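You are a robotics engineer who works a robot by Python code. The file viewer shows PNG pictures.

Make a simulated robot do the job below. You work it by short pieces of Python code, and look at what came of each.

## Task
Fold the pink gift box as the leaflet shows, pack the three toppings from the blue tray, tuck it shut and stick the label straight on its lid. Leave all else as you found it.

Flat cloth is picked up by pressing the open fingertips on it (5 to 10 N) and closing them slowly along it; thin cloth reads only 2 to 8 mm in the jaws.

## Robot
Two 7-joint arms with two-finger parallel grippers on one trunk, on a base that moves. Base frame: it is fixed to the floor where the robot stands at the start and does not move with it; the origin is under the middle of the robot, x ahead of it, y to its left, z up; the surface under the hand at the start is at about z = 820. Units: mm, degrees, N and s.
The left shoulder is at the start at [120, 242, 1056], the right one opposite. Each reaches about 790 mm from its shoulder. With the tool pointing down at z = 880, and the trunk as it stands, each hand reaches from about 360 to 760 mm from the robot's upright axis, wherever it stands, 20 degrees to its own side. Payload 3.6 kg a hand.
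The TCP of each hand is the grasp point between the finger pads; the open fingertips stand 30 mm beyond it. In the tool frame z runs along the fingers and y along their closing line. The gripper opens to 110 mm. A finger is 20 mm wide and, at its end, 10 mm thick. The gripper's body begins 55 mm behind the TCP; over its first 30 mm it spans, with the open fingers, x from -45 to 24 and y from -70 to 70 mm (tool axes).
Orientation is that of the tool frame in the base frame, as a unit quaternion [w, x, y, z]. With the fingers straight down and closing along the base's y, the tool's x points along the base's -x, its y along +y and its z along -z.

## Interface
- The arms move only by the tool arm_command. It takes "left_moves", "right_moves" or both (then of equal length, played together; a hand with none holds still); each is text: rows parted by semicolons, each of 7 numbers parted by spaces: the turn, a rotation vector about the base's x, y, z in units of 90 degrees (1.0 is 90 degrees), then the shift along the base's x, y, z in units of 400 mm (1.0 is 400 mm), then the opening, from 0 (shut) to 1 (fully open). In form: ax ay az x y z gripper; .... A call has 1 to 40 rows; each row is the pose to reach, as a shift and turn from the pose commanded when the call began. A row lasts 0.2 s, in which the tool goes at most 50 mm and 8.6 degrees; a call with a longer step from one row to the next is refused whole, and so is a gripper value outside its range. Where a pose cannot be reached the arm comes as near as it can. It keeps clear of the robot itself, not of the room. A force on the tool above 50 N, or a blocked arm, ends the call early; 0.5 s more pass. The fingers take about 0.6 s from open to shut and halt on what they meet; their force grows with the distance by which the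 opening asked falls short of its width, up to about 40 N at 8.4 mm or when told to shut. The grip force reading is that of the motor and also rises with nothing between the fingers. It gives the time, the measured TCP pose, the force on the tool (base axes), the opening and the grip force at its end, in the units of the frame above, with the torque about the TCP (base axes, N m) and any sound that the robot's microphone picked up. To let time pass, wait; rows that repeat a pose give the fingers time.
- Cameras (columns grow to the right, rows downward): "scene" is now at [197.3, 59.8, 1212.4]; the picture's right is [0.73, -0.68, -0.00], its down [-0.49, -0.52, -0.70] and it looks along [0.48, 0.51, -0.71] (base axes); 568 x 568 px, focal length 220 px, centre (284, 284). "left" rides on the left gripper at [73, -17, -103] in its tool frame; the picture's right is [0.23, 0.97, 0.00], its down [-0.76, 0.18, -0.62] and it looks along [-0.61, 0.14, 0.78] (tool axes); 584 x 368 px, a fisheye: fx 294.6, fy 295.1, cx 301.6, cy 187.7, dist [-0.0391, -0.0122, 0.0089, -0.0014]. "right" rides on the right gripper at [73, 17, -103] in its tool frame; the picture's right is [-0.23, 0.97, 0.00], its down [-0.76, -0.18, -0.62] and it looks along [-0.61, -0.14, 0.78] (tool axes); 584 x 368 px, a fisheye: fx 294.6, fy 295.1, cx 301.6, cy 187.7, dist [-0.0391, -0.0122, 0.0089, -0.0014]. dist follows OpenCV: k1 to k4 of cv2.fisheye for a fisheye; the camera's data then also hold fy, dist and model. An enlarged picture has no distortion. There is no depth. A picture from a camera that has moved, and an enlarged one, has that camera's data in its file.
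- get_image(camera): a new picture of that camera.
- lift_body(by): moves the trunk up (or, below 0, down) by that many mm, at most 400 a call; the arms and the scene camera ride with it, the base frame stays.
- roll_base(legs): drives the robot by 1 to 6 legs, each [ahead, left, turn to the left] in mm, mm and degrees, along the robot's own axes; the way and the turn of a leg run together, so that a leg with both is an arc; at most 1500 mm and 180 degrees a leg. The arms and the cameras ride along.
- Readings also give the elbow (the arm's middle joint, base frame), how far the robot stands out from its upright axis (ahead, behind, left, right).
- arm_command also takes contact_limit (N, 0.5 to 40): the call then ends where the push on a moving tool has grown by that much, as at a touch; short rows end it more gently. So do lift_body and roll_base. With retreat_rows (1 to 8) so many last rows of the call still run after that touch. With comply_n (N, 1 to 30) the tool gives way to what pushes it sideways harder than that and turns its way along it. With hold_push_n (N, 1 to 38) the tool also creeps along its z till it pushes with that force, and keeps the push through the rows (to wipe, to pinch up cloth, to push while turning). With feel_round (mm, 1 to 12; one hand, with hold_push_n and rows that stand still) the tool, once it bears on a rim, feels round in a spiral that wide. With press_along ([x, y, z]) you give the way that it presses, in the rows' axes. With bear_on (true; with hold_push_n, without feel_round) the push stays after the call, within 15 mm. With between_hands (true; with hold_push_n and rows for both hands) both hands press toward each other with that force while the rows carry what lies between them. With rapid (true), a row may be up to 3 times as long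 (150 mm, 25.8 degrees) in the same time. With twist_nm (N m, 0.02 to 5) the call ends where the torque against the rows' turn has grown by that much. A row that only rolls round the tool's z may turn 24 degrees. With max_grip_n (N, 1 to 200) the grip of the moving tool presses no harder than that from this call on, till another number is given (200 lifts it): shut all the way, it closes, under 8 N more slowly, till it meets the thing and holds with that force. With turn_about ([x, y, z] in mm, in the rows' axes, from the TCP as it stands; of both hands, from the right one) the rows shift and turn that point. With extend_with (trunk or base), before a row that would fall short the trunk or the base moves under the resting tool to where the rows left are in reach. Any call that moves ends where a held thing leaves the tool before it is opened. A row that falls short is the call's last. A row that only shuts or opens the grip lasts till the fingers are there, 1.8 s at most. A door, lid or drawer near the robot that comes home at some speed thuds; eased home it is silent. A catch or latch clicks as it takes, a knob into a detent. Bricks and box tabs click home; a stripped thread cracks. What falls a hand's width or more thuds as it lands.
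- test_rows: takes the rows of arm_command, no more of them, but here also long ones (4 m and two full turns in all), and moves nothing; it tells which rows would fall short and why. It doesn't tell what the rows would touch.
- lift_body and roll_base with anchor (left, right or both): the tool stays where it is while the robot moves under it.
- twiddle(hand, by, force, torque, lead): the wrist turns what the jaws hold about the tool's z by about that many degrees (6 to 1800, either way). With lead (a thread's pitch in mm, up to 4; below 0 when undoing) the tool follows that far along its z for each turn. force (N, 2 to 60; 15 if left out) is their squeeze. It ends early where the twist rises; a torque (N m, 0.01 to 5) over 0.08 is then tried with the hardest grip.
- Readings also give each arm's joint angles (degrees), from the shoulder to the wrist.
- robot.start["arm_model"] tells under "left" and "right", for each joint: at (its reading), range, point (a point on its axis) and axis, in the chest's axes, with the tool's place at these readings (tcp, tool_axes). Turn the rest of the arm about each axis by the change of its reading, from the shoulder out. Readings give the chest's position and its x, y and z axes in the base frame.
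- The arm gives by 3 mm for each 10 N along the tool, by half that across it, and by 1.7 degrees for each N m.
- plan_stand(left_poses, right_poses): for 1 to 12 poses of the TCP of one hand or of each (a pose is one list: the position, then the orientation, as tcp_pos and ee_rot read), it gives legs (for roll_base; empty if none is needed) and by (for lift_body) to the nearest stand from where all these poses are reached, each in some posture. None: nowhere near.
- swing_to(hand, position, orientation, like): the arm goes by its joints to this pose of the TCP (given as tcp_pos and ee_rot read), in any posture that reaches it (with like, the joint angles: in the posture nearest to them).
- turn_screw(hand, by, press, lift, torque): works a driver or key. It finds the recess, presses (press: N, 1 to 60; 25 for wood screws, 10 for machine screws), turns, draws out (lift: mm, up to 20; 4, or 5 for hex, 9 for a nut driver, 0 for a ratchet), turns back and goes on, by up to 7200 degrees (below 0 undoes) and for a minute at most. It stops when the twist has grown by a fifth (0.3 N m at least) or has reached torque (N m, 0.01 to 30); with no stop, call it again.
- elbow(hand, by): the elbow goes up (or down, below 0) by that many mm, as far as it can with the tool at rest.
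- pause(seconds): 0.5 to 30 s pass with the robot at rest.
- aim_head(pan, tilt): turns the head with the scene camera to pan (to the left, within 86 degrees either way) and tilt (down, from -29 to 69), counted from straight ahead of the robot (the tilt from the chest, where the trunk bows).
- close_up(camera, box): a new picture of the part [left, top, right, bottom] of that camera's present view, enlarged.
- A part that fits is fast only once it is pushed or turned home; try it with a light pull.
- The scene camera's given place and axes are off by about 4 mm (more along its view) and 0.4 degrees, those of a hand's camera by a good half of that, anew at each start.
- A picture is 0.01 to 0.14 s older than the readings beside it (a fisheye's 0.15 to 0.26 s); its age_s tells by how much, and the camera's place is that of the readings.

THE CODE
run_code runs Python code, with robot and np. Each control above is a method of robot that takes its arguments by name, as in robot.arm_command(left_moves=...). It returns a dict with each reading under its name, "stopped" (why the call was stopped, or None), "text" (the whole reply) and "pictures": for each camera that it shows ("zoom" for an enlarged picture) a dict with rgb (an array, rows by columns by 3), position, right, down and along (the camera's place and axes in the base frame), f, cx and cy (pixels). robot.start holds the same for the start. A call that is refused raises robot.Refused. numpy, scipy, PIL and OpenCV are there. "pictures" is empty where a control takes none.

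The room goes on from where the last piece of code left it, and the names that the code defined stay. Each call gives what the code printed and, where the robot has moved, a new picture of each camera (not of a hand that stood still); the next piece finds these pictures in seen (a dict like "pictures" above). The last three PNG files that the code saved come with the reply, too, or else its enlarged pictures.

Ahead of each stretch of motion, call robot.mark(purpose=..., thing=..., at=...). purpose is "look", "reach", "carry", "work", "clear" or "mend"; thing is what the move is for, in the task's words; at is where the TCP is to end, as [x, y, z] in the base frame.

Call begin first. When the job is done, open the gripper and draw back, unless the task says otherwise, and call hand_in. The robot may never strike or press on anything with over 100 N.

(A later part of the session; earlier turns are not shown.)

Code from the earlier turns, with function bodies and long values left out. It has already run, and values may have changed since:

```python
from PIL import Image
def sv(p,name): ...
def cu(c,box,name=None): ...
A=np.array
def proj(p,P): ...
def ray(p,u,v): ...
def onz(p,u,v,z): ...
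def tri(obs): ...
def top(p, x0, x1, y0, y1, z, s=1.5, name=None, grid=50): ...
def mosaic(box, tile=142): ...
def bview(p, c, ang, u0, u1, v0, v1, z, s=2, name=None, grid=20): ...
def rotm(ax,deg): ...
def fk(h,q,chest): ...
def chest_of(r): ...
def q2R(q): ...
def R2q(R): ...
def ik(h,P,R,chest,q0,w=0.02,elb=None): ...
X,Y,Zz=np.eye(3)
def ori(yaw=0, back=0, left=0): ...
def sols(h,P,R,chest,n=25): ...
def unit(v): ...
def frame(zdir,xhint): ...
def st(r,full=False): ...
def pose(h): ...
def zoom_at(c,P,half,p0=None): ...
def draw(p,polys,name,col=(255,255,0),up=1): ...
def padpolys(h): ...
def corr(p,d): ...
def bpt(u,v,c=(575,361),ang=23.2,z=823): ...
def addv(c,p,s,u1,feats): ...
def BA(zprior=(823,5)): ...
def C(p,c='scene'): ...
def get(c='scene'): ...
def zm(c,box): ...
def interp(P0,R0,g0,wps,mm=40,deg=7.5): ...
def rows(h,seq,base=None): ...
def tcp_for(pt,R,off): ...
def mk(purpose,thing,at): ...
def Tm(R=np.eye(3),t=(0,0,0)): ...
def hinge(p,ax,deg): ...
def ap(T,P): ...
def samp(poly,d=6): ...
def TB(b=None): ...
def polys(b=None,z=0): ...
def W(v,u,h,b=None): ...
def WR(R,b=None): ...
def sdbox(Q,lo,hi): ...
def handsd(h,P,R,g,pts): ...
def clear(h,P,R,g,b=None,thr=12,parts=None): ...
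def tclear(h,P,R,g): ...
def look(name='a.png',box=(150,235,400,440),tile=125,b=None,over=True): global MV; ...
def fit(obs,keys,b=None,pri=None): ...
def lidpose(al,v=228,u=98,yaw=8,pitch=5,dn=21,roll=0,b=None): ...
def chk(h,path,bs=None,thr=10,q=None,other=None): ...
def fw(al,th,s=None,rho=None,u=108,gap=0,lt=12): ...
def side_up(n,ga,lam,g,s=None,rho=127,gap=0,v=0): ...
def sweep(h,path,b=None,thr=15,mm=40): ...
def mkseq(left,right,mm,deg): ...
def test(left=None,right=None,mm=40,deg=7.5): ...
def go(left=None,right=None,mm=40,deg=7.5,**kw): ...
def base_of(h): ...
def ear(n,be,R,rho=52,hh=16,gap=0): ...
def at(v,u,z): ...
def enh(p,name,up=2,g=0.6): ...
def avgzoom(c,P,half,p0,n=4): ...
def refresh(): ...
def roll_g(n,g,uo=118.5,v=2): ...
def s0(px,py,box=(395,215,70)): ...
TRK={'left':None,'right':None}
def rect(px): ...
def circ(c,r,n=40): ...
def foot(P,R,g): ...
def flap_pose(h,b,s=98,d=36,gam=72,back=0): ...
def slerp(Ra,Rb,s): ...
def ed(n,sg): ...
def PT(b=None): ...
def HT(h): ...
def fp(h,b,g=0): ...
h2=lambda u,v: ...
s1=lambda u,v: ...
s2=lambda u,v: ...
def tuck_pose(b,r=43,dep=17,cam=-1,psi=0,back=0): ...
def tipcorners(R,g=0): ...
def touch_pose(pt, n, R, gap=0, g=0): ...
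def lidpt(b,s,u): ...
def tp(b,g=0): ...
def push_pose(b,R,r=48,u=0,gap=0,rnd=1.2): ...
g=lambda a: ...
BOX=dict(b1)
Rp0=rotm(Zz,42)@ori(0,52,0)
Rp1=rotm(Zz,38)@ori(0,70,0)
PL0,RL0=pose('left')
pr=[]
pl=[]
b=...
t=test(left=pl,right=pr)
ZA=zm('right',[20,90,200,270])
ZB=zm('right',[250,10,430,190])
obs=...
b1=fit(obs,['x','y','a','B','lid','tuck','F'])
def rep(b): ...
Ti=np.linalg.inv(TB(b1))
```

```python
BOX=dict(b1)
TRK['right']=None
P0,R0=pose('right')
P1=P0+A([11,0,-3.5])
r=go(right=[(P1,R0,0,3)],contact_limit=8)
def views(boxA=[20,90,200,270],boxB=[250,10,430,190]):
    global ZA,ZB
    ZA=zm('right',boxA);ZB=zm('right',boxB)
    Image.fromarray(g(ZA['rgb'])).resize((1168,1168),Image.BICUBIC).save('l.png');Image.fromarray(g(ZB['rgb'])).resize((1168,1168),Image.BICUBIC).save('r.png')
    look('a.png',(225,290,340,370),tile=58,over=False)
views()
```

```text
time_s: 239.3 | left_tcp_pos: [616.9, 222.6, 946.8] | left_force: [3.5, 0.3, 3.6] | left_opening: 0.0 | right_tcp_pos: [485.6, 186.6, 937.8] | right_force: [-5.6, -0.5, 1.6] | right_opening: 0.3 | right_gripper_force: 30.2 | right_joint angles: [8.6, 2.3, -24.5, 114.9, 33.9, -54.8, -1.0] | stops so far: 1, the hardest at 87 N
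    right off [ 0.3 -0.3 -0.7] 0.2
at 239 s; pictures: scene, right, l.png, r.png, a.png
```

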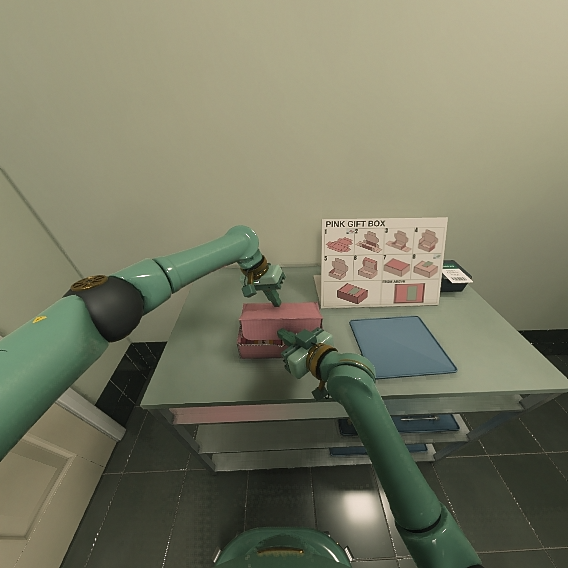

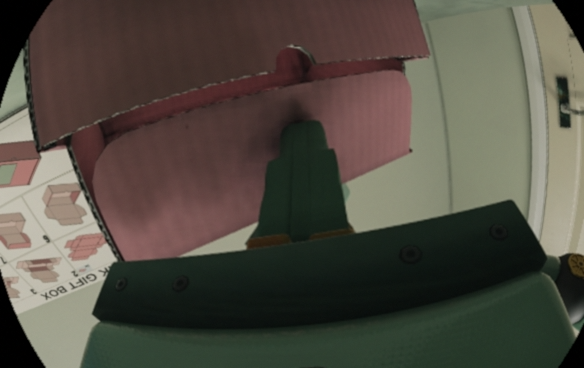

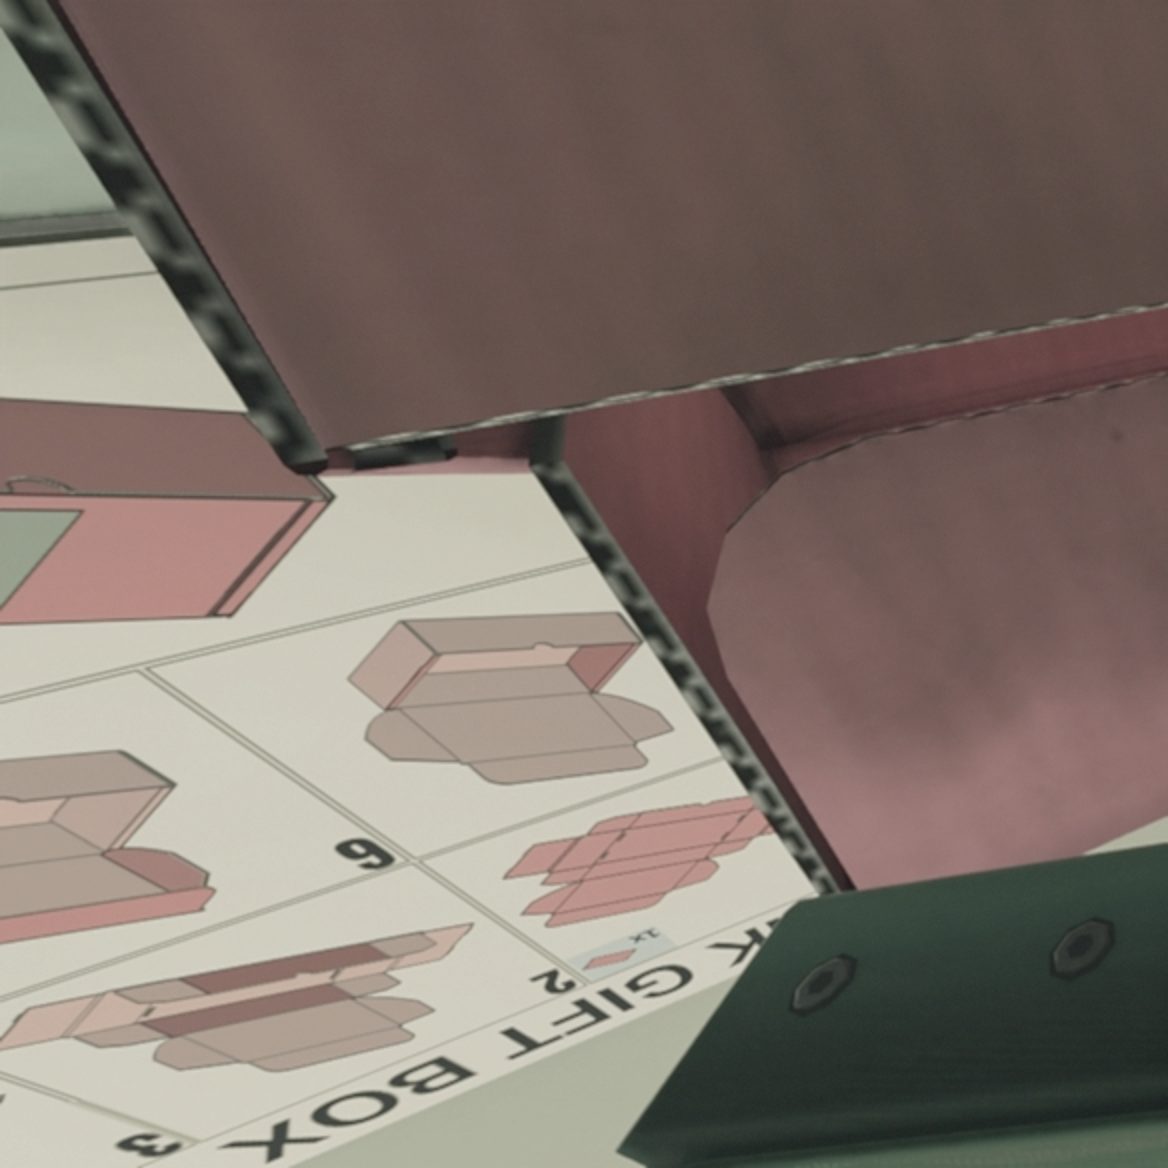

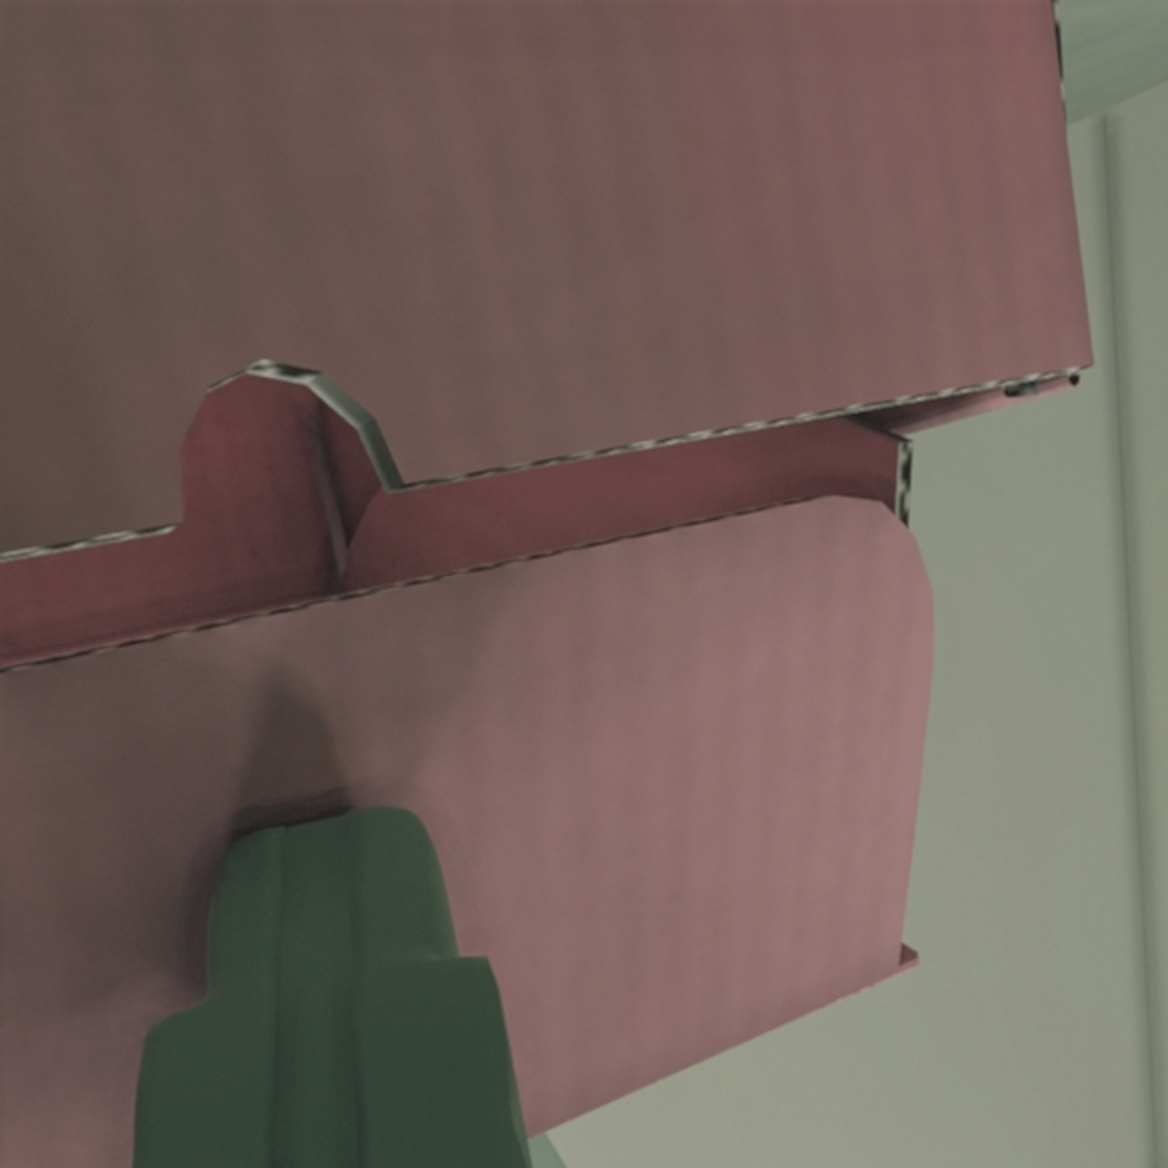

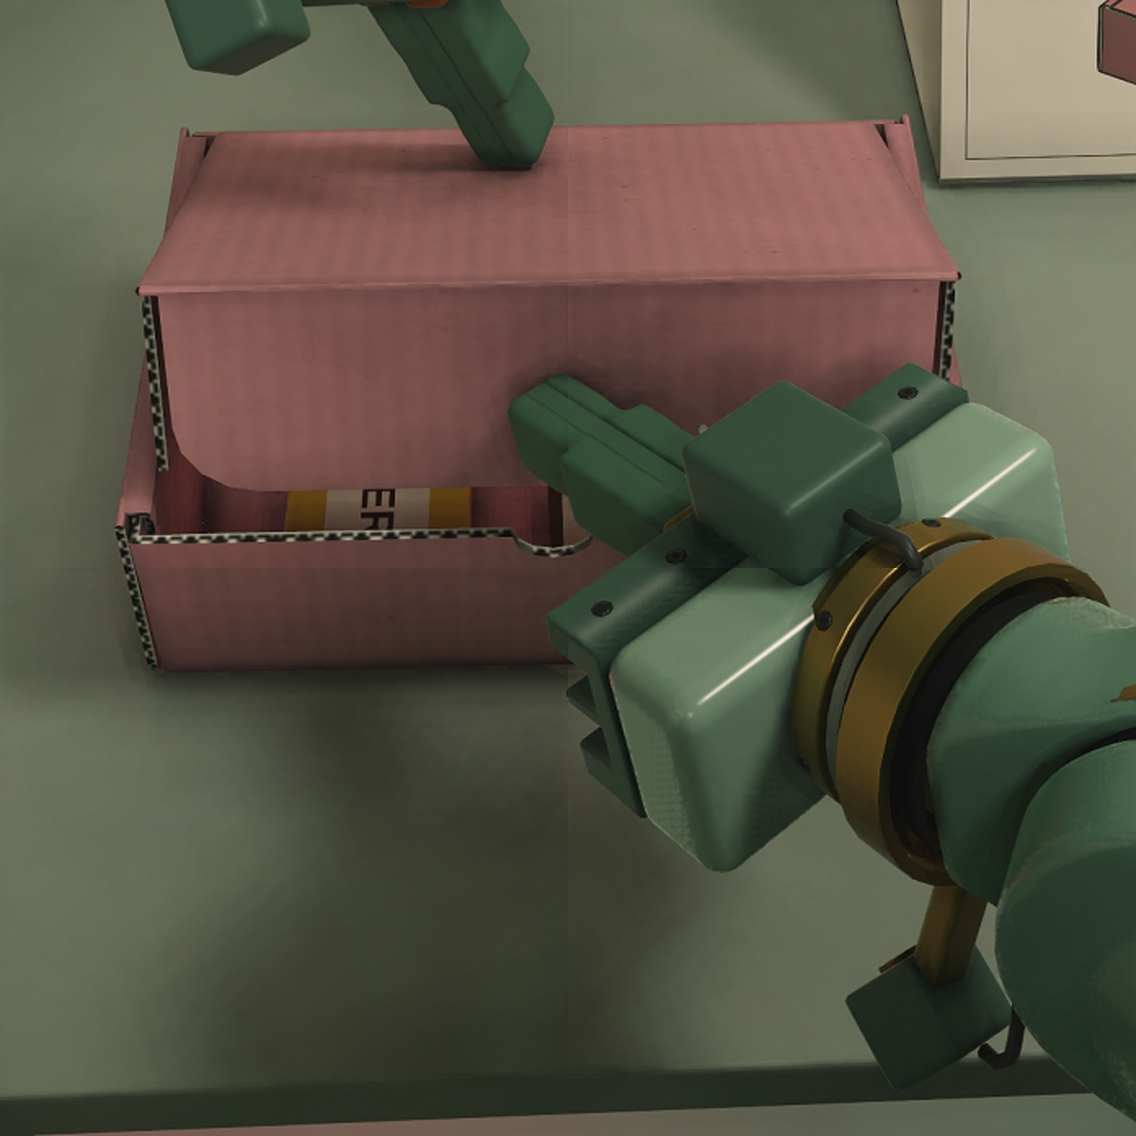

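```python
obs=[(MV,'lid',(289.4,-105,-1.5),(957,276)),(MV,'lid',(289.4,105,-1.5),(141,291)),(ZB,'lid',(289.4,105,-1.5),h2(914,958)),
(ZA,'tuck',(354.8,-77,-3),h2(868,439)),(ZB,'tuck',(354.8,77,-3),h2(830,497)),(MV,'tuck',(354.8,77,-3),(256,491)),
(ZB,'fL',(261,166,-1.5),h2(905,441)),(ZA,'fR',(261,-166,-1.5),h2(547,464)),(MV,'fL',(261,166,-1.5),(162,471)),
(MV,'B',(146.4,112.7,-1.5),(195,135)),(MV,'B',(146.4,-112.7,-1.5),(896,123)),
(ZB,'F',(-147.4,112.7,-3),h2(1092,365)),(ZA,'F',(-147.4,-112.7,-3),h2(330,447)),(ZB,'F',(-147.4,11,-1.5),h2(394,488)),(MV,'F',(-147.4,11,-1.5),(514,533)),(MV,'F',(-147.4,112.7,-1.5),(135,540)),
(MV,'base',(-75.5,116,-1.5),(154,667))]
b1=fit(obs,['x','y','a','B','lid','tuck','F']);print(180-b1['B']-b1['lid']);rep(b1)
Ti=np.linalg.inv(TB(b1))
for nm,o in {'tip L':[(ZB,*h2(830,497)),(MV,256,491)],'notch':[(ZB,*h2(394,488)),(MV,514,533)]}.items():
    Xp,e=tri(o);print(nm,np.round(ap(Ti,Xp),1),np.round(e,1))
for h,n in(('left','lid'),('right','tuck')):
    P,R=pose(h);print(h,np.round(ap(np.linalg.inv(PT(b1)[n]),P+tipcorners(R)),1).tolist(),np.round(ap(Ti,P+tipcorners(R)),1).tolist())
th=180-b1['B']-b1['lid']
for t_ in(26,22,18,14):
    rep(dict(b1,lid=180-t_-b1['B']))
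```

```text
{'x': 578.7, 'y': 202.1, 'a': 0.9, 'B': 93.0, 'lid': 57.5, 'tuck': 106.2, 'F': 85.0} res [ 0.9 -1.  -0.8 -1.4  1.4  0.3  0.  -1.2  1.1 -1.   2.6 -0.5  1.5  0.3
  0.2 -0.7  0.7 -1.4  0.1 -0.5  0.2 -0.1  1.5 -0.5 -1.2 -1.2 -0.  -0.3
 -0.4 -2.  -1.2 -2.   0.3  0.2]
29.50594359852375
tip outer [-72.6   0.   79. ] tip inner [-69.6   0.   78.3] wall inner top [-78.9  -0.   71.8] crease [-55.9  -0.  142.3]
tip L [-71.5  78.7  78.9] [1.4 1.4]
notch [-82.4  10.2  72. ] [0.6 0.6]
left [[182.0, -3.4, -15.5], [172.4, 13.9, -12.7], [197.0, 3.0, -3.9], [187.3, 20.3, -1.1]] [[44.5, -3.4, 101.6], [51.5, 13.9, 94.5], [25.7, 3.0, 98.9], [32.8, 20.3, 91.7]]
right [[317.8, -2.7, -1.1], [320.6, 13.2, -12.9], [337.3, -6.9, -2.0], [340.1, 9.0, -13.9]] [[-62.2, -2.7, 114.5], [-74.3, 13.2, 114.6], [-67.6, -6.9, 95.7], [-79.7, 9.0, 95.8]]
tip outer [-72.8   0.   70.2] tip inner [-69.8   0.   69.7] wall inner top [-78.9  -0.   71.8] crease [-60.   -0.  134.5]
tip outer [-72.4   0.   60.3] tip inner [-69.4   0.   59.9] wall inner top [-78.9  -0.   71.8] crease [-64.1  -0.  125.2]
tip outer [-71.3   0.   50.3] tip inner [-68.3   0.   50.2] wall inner top [-78.9  -0.   71.8] crease [-67.6  -0.  115.7]
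tip outer [-69.5   0.   40.5] tip inner [-66.5   0.   40.6] wall inner top [-78.9  -0.   71.8] crease [-70.4  -0.  106. ]
at 239 s; pictures: none, as the robot has not moved
```

```python
BOX=dict(b1)
TRK['right']=TRK['left']=None
P0,R0=pose('right');PL0,RL0=pose('left')
pr=[(P0+A(d),R0,0) for d in([-0.3,0,-1.5],[-1,0,-4],[-2,0,-6.5],[-3.5,0,-8.5],[-6,0,-9.5],[-10,0,-9.5],[-17,0,-8])]
pl=[(PL0+A([0,0,d]),RL0,0) for d in(-2,-4,-6,-8,-9.5,-11,-12)]
mk('work','pink gift box lid',pl[-1][0])
r=go(left=pl,right=pr,contact_limit=14)
views()
```

```text
time_s: 241.9 | left_tcp_pos: [615.6, 222.6, 937.3] | left_force: [-3.5, 0.8, 10.7] | left_opening: 0.0 | left_gripper_force: 28.2 | left_joint angles: [84.8, 5.5, -85.9, 41.9, 122.7, -83.1, 36.5] | right_tcp_pos: [468.9, 188.0, 929.3] | right_force: [-0.2, 0.4, 0.2] | right_opening: 0.3 | right_gripper_force: 30.7 | right_joint angles: [5.0, 1.6, -24.4, 116.5, 32.6, -53.6, -2.9] | stops so far: 1, the hardest at 87 N
    left off [-1.3  0.   2.5] 0.5
    right off [ 0.3  1.4 -0.5] 0.2
at 242 s; pictures: scene, right, left, l.png, r.png, a.png
```

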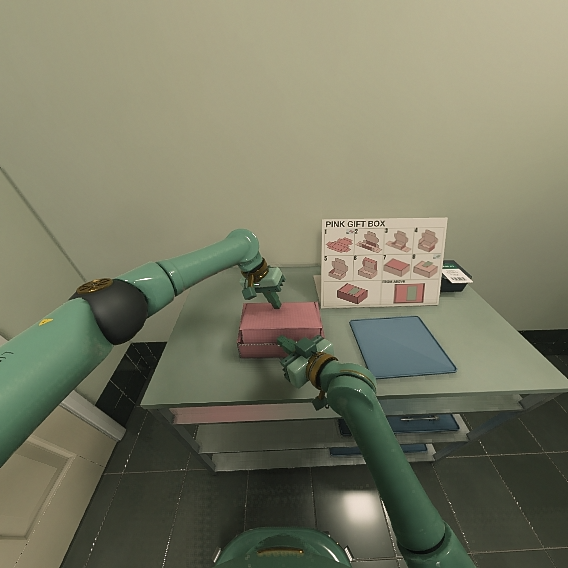

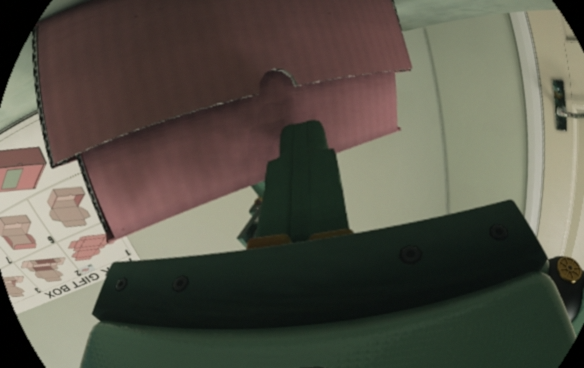

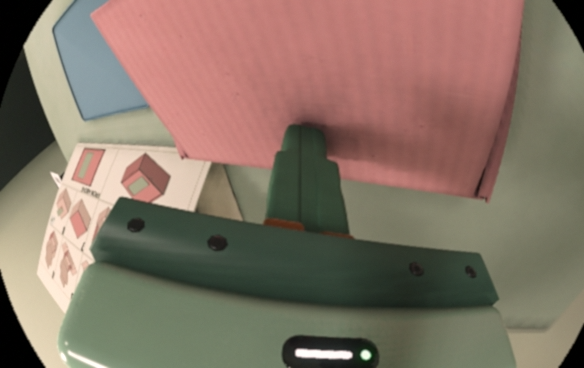

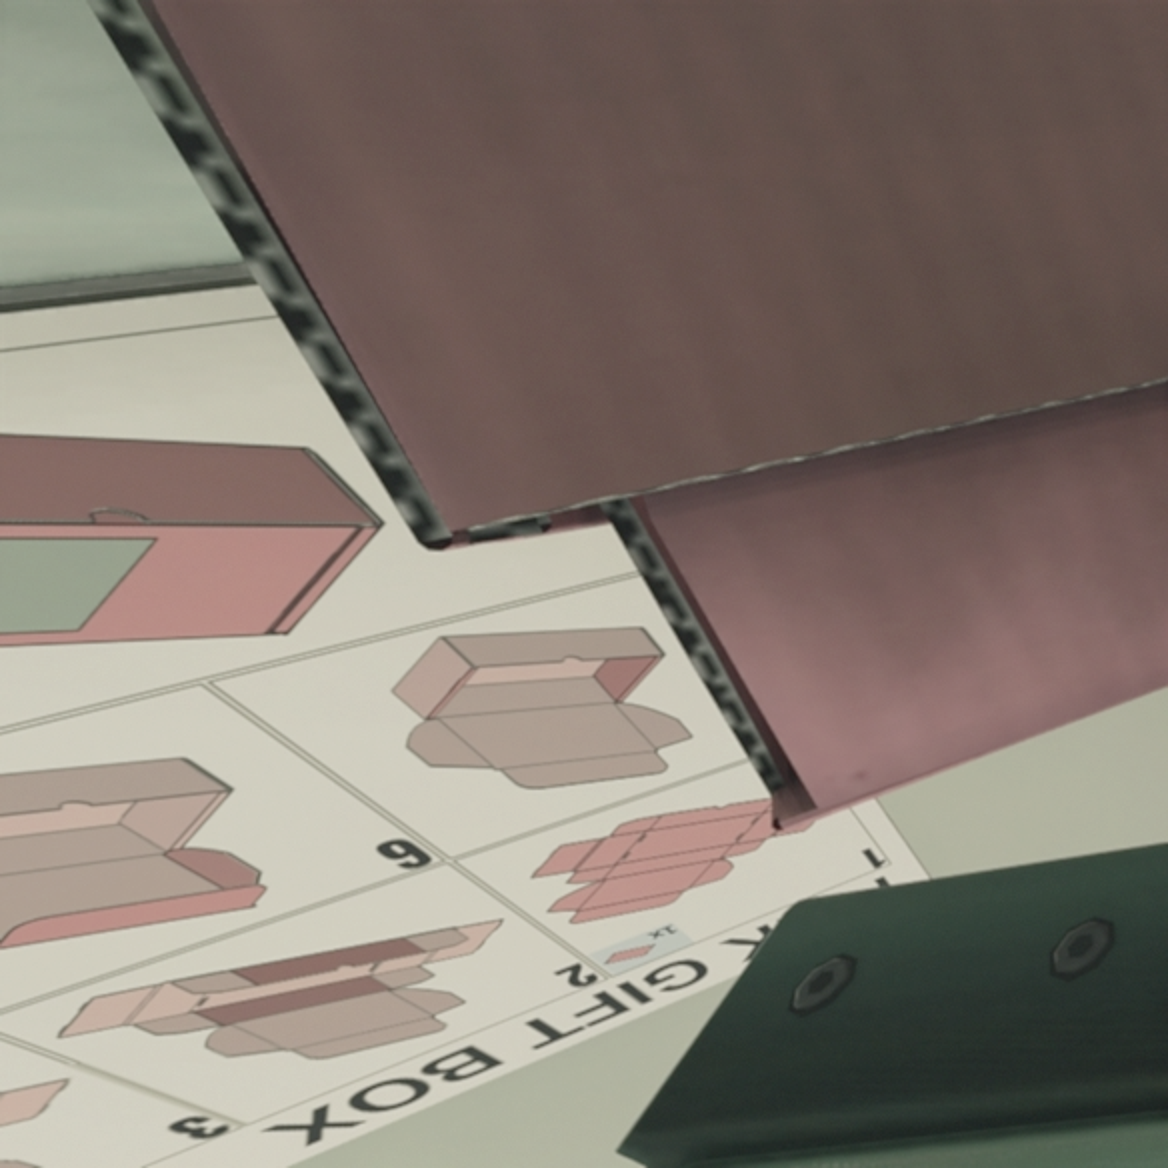

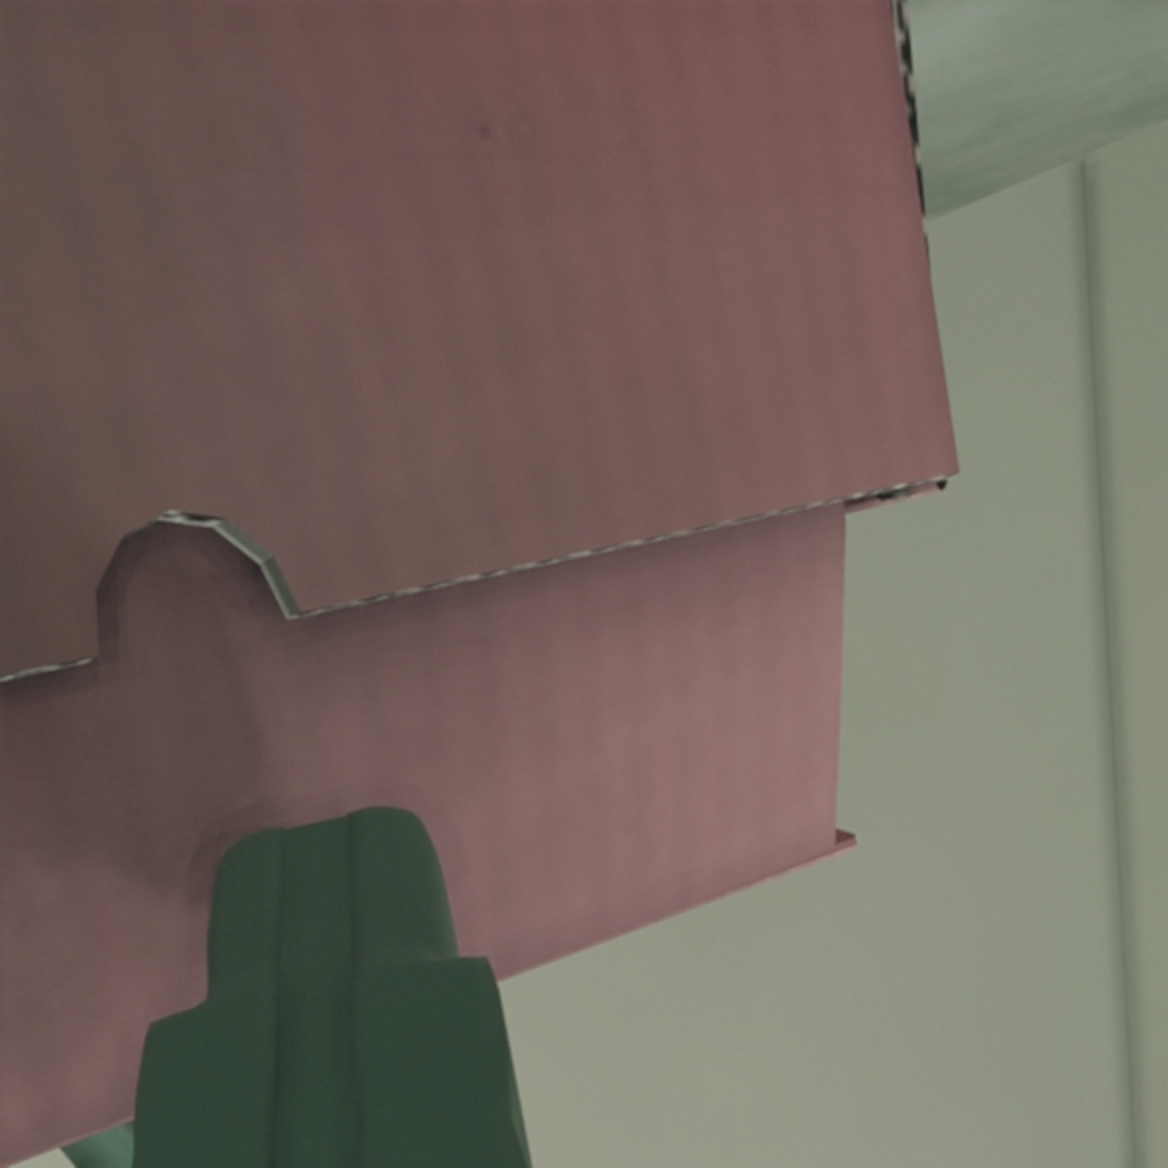

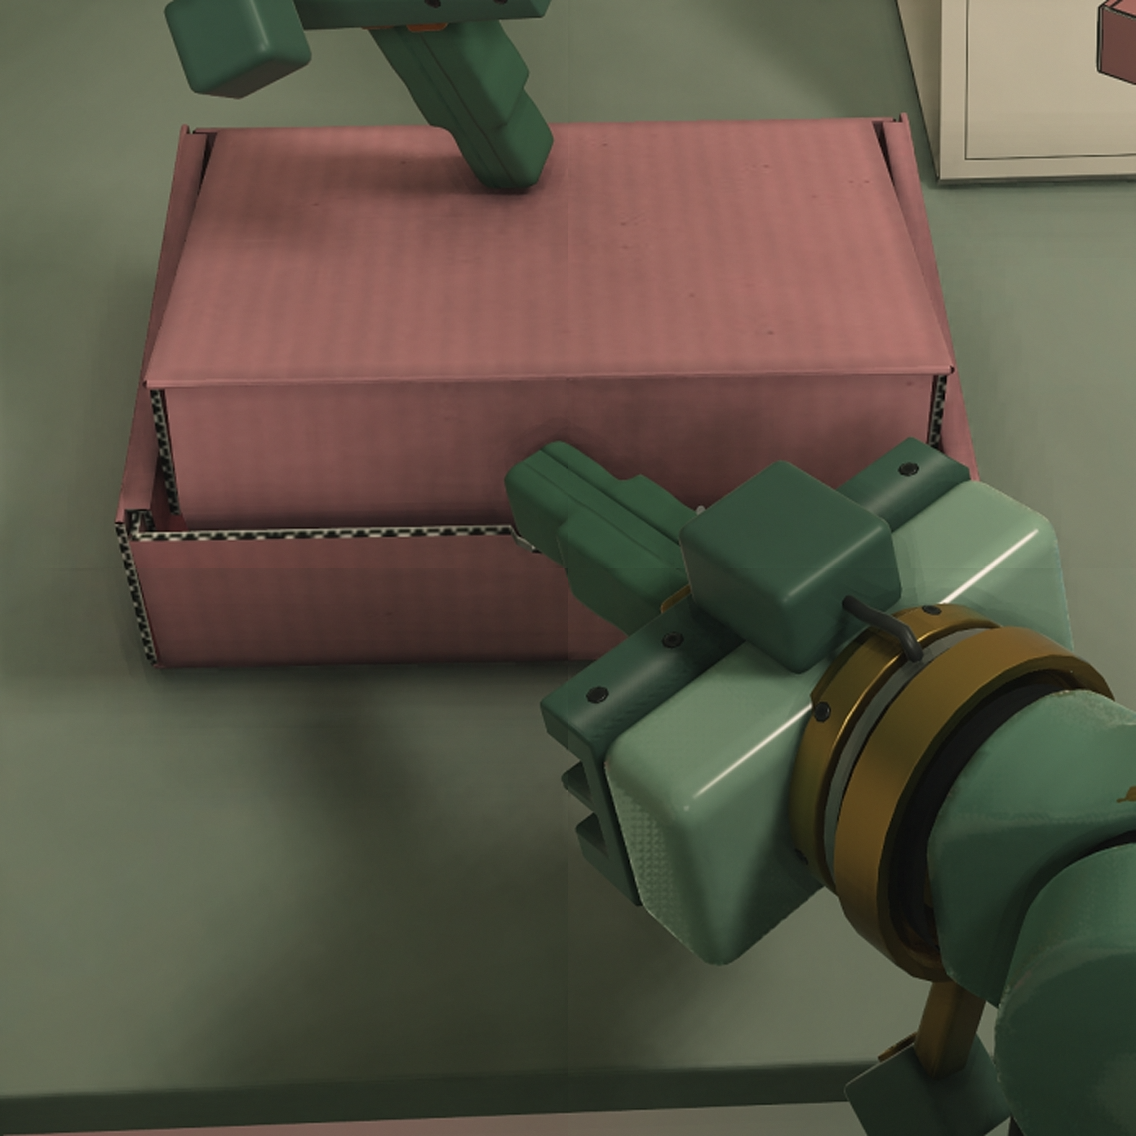

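```python
TRK['left']=None
PL0,RL0=pose('left')
pl=[(PL0+A([-3,0,-14]),RL0,0,5)]
mk('work','pink gift box lid',pl[-1][0])
r=go(left=pl,contact_limit=14)
views()
```

```text
time_s: 243.3 | left_tcp_pos: [613.2, 223.5, 923.9] | left_force: [1.7, -0.2, 8.8] | left_opening: 0.0 | left_gripper_force: 28.4 | left_joint angles: [83.3, 5.7, -86.0, 42.5, 121.0, -81.1, 35.7] | right_tcp_pos: [469.3, 188.0, 929.1] | right_force: [0.0, 0.3, -0.5] | right_opening: 0.3 | stops so far: 1, the hardest at 87 N
    left off [0.6 0.9 0.6] 0.4
at 243 s; pictures: scene, left, l.png, r.png, a.png
```

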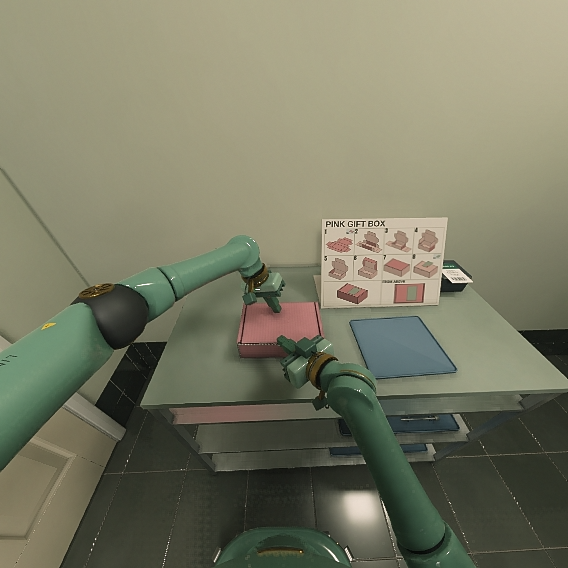

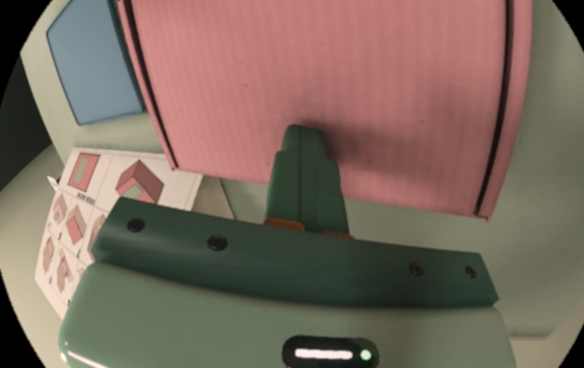

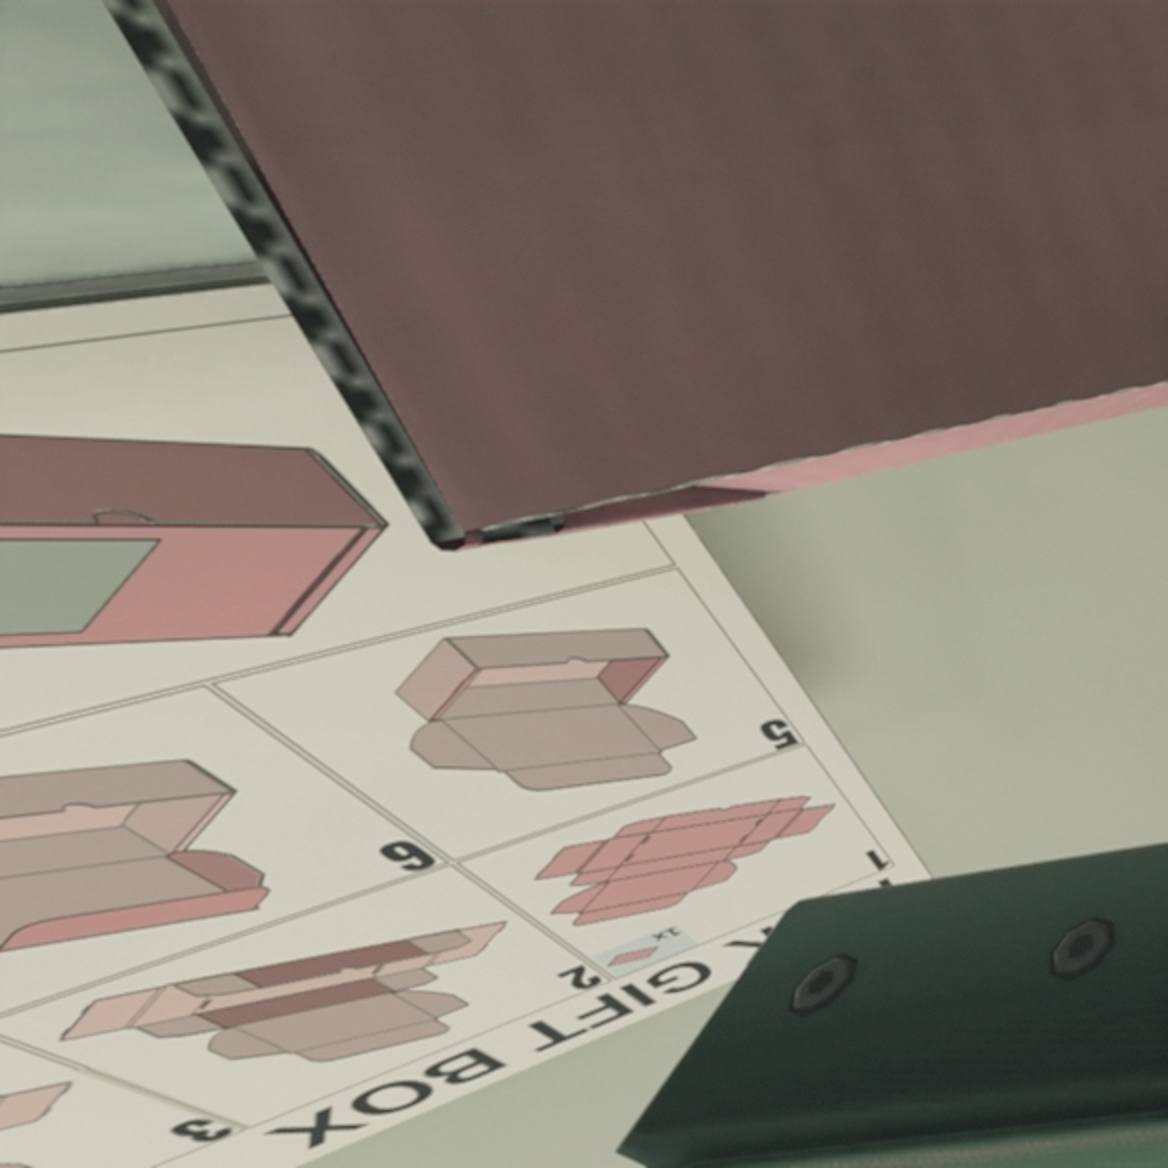

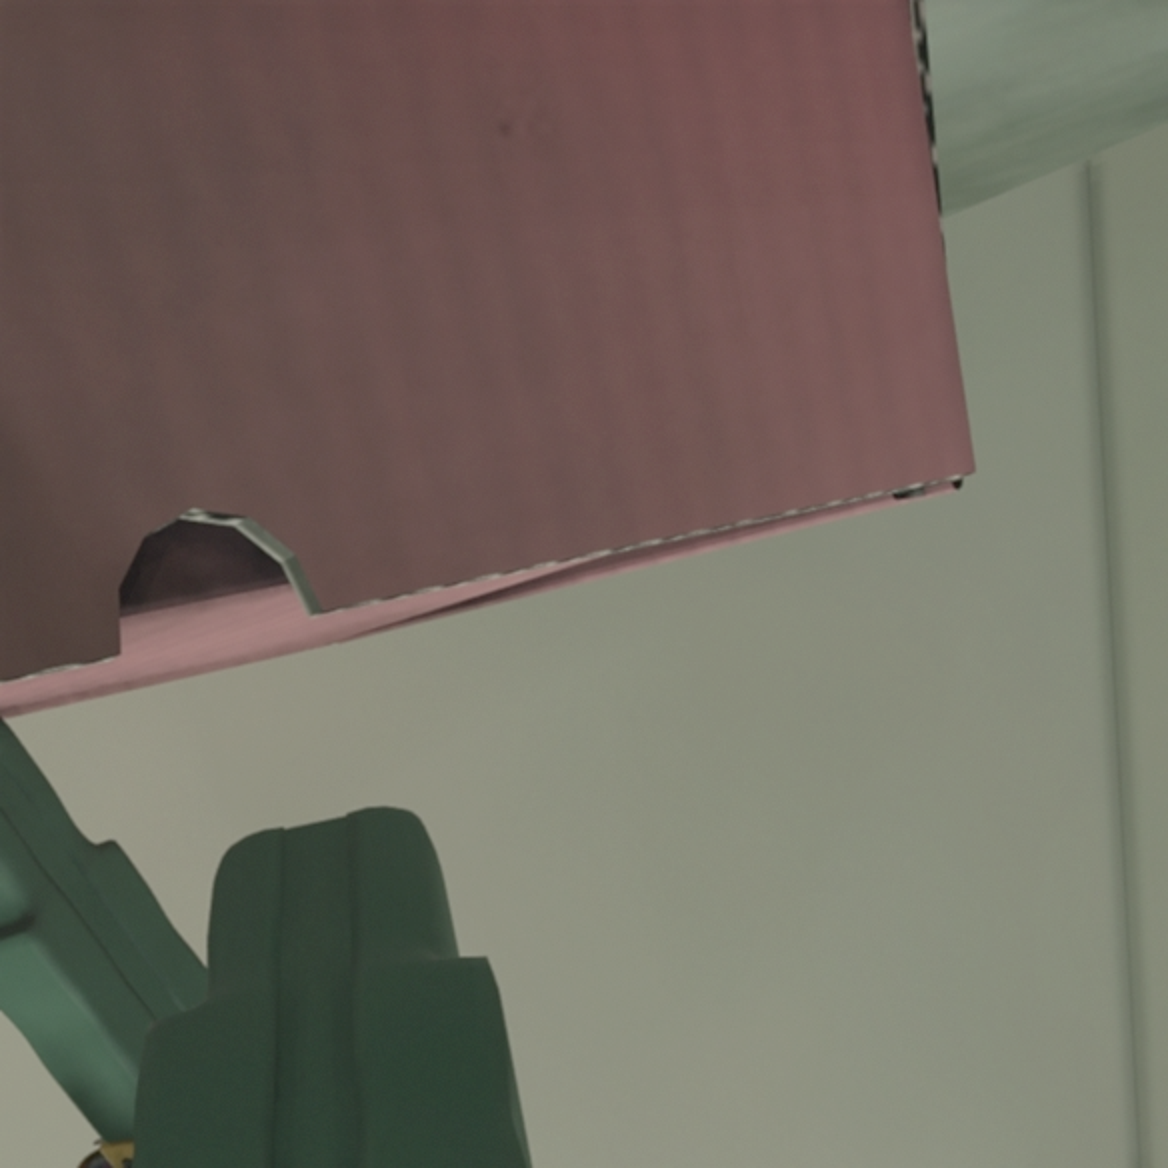

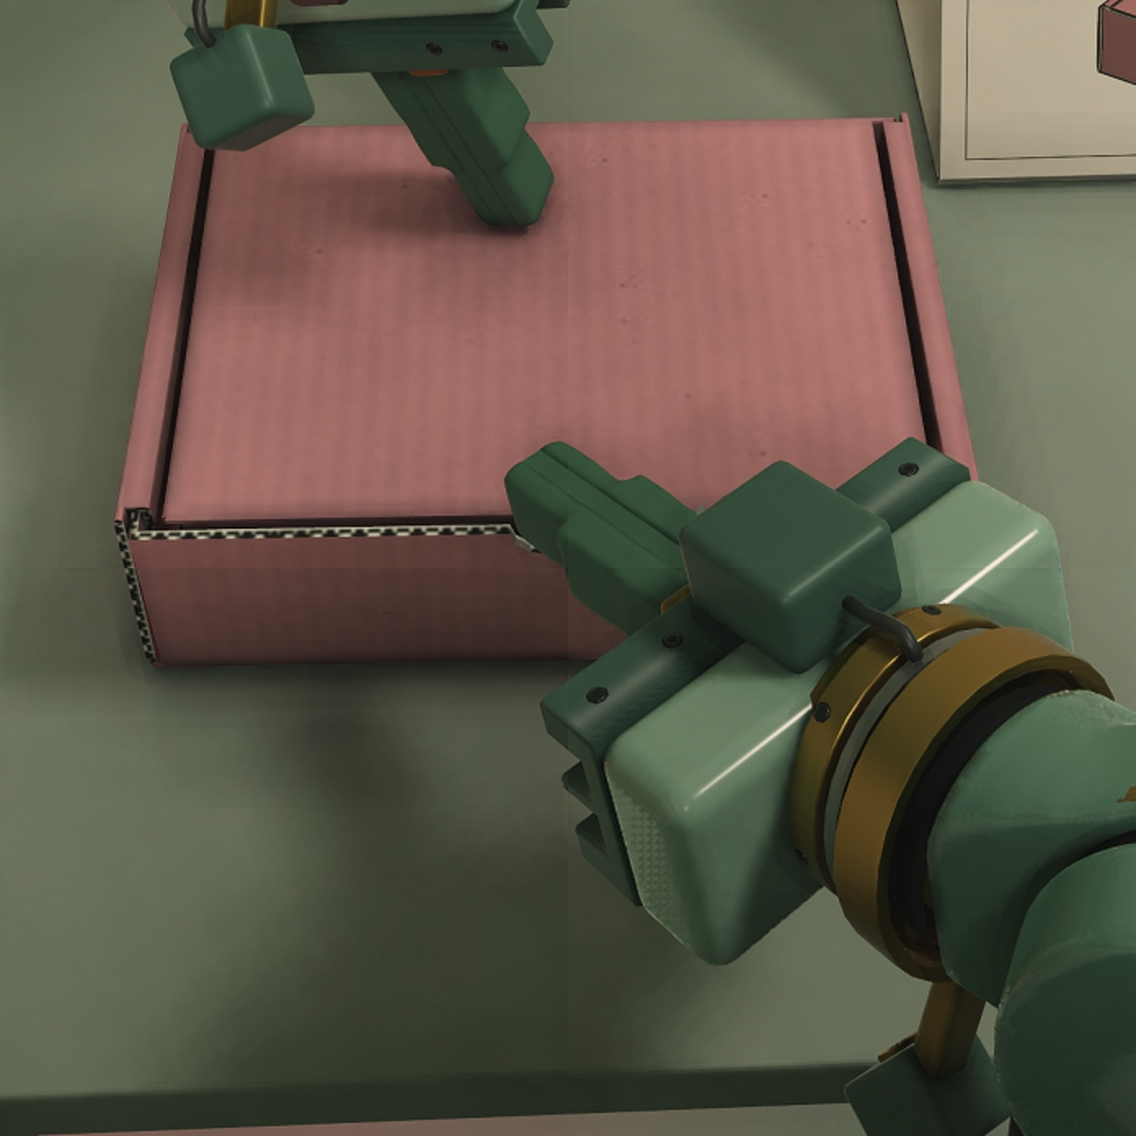

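```python
Zl=zm('scene',[380,268,430,318]);sv(Zl,'l.png')
Zd=zm('scene',[432,250,482,300]);Image.fromarray(Zd['rgb']).resize((1136,1136),Image.BICUBIC).save('r.png')
look('a.png',(318,212,452,312),tile=67,over=False)
```

```text
at 243 s; pictures: l.png, r.png, a.png
```

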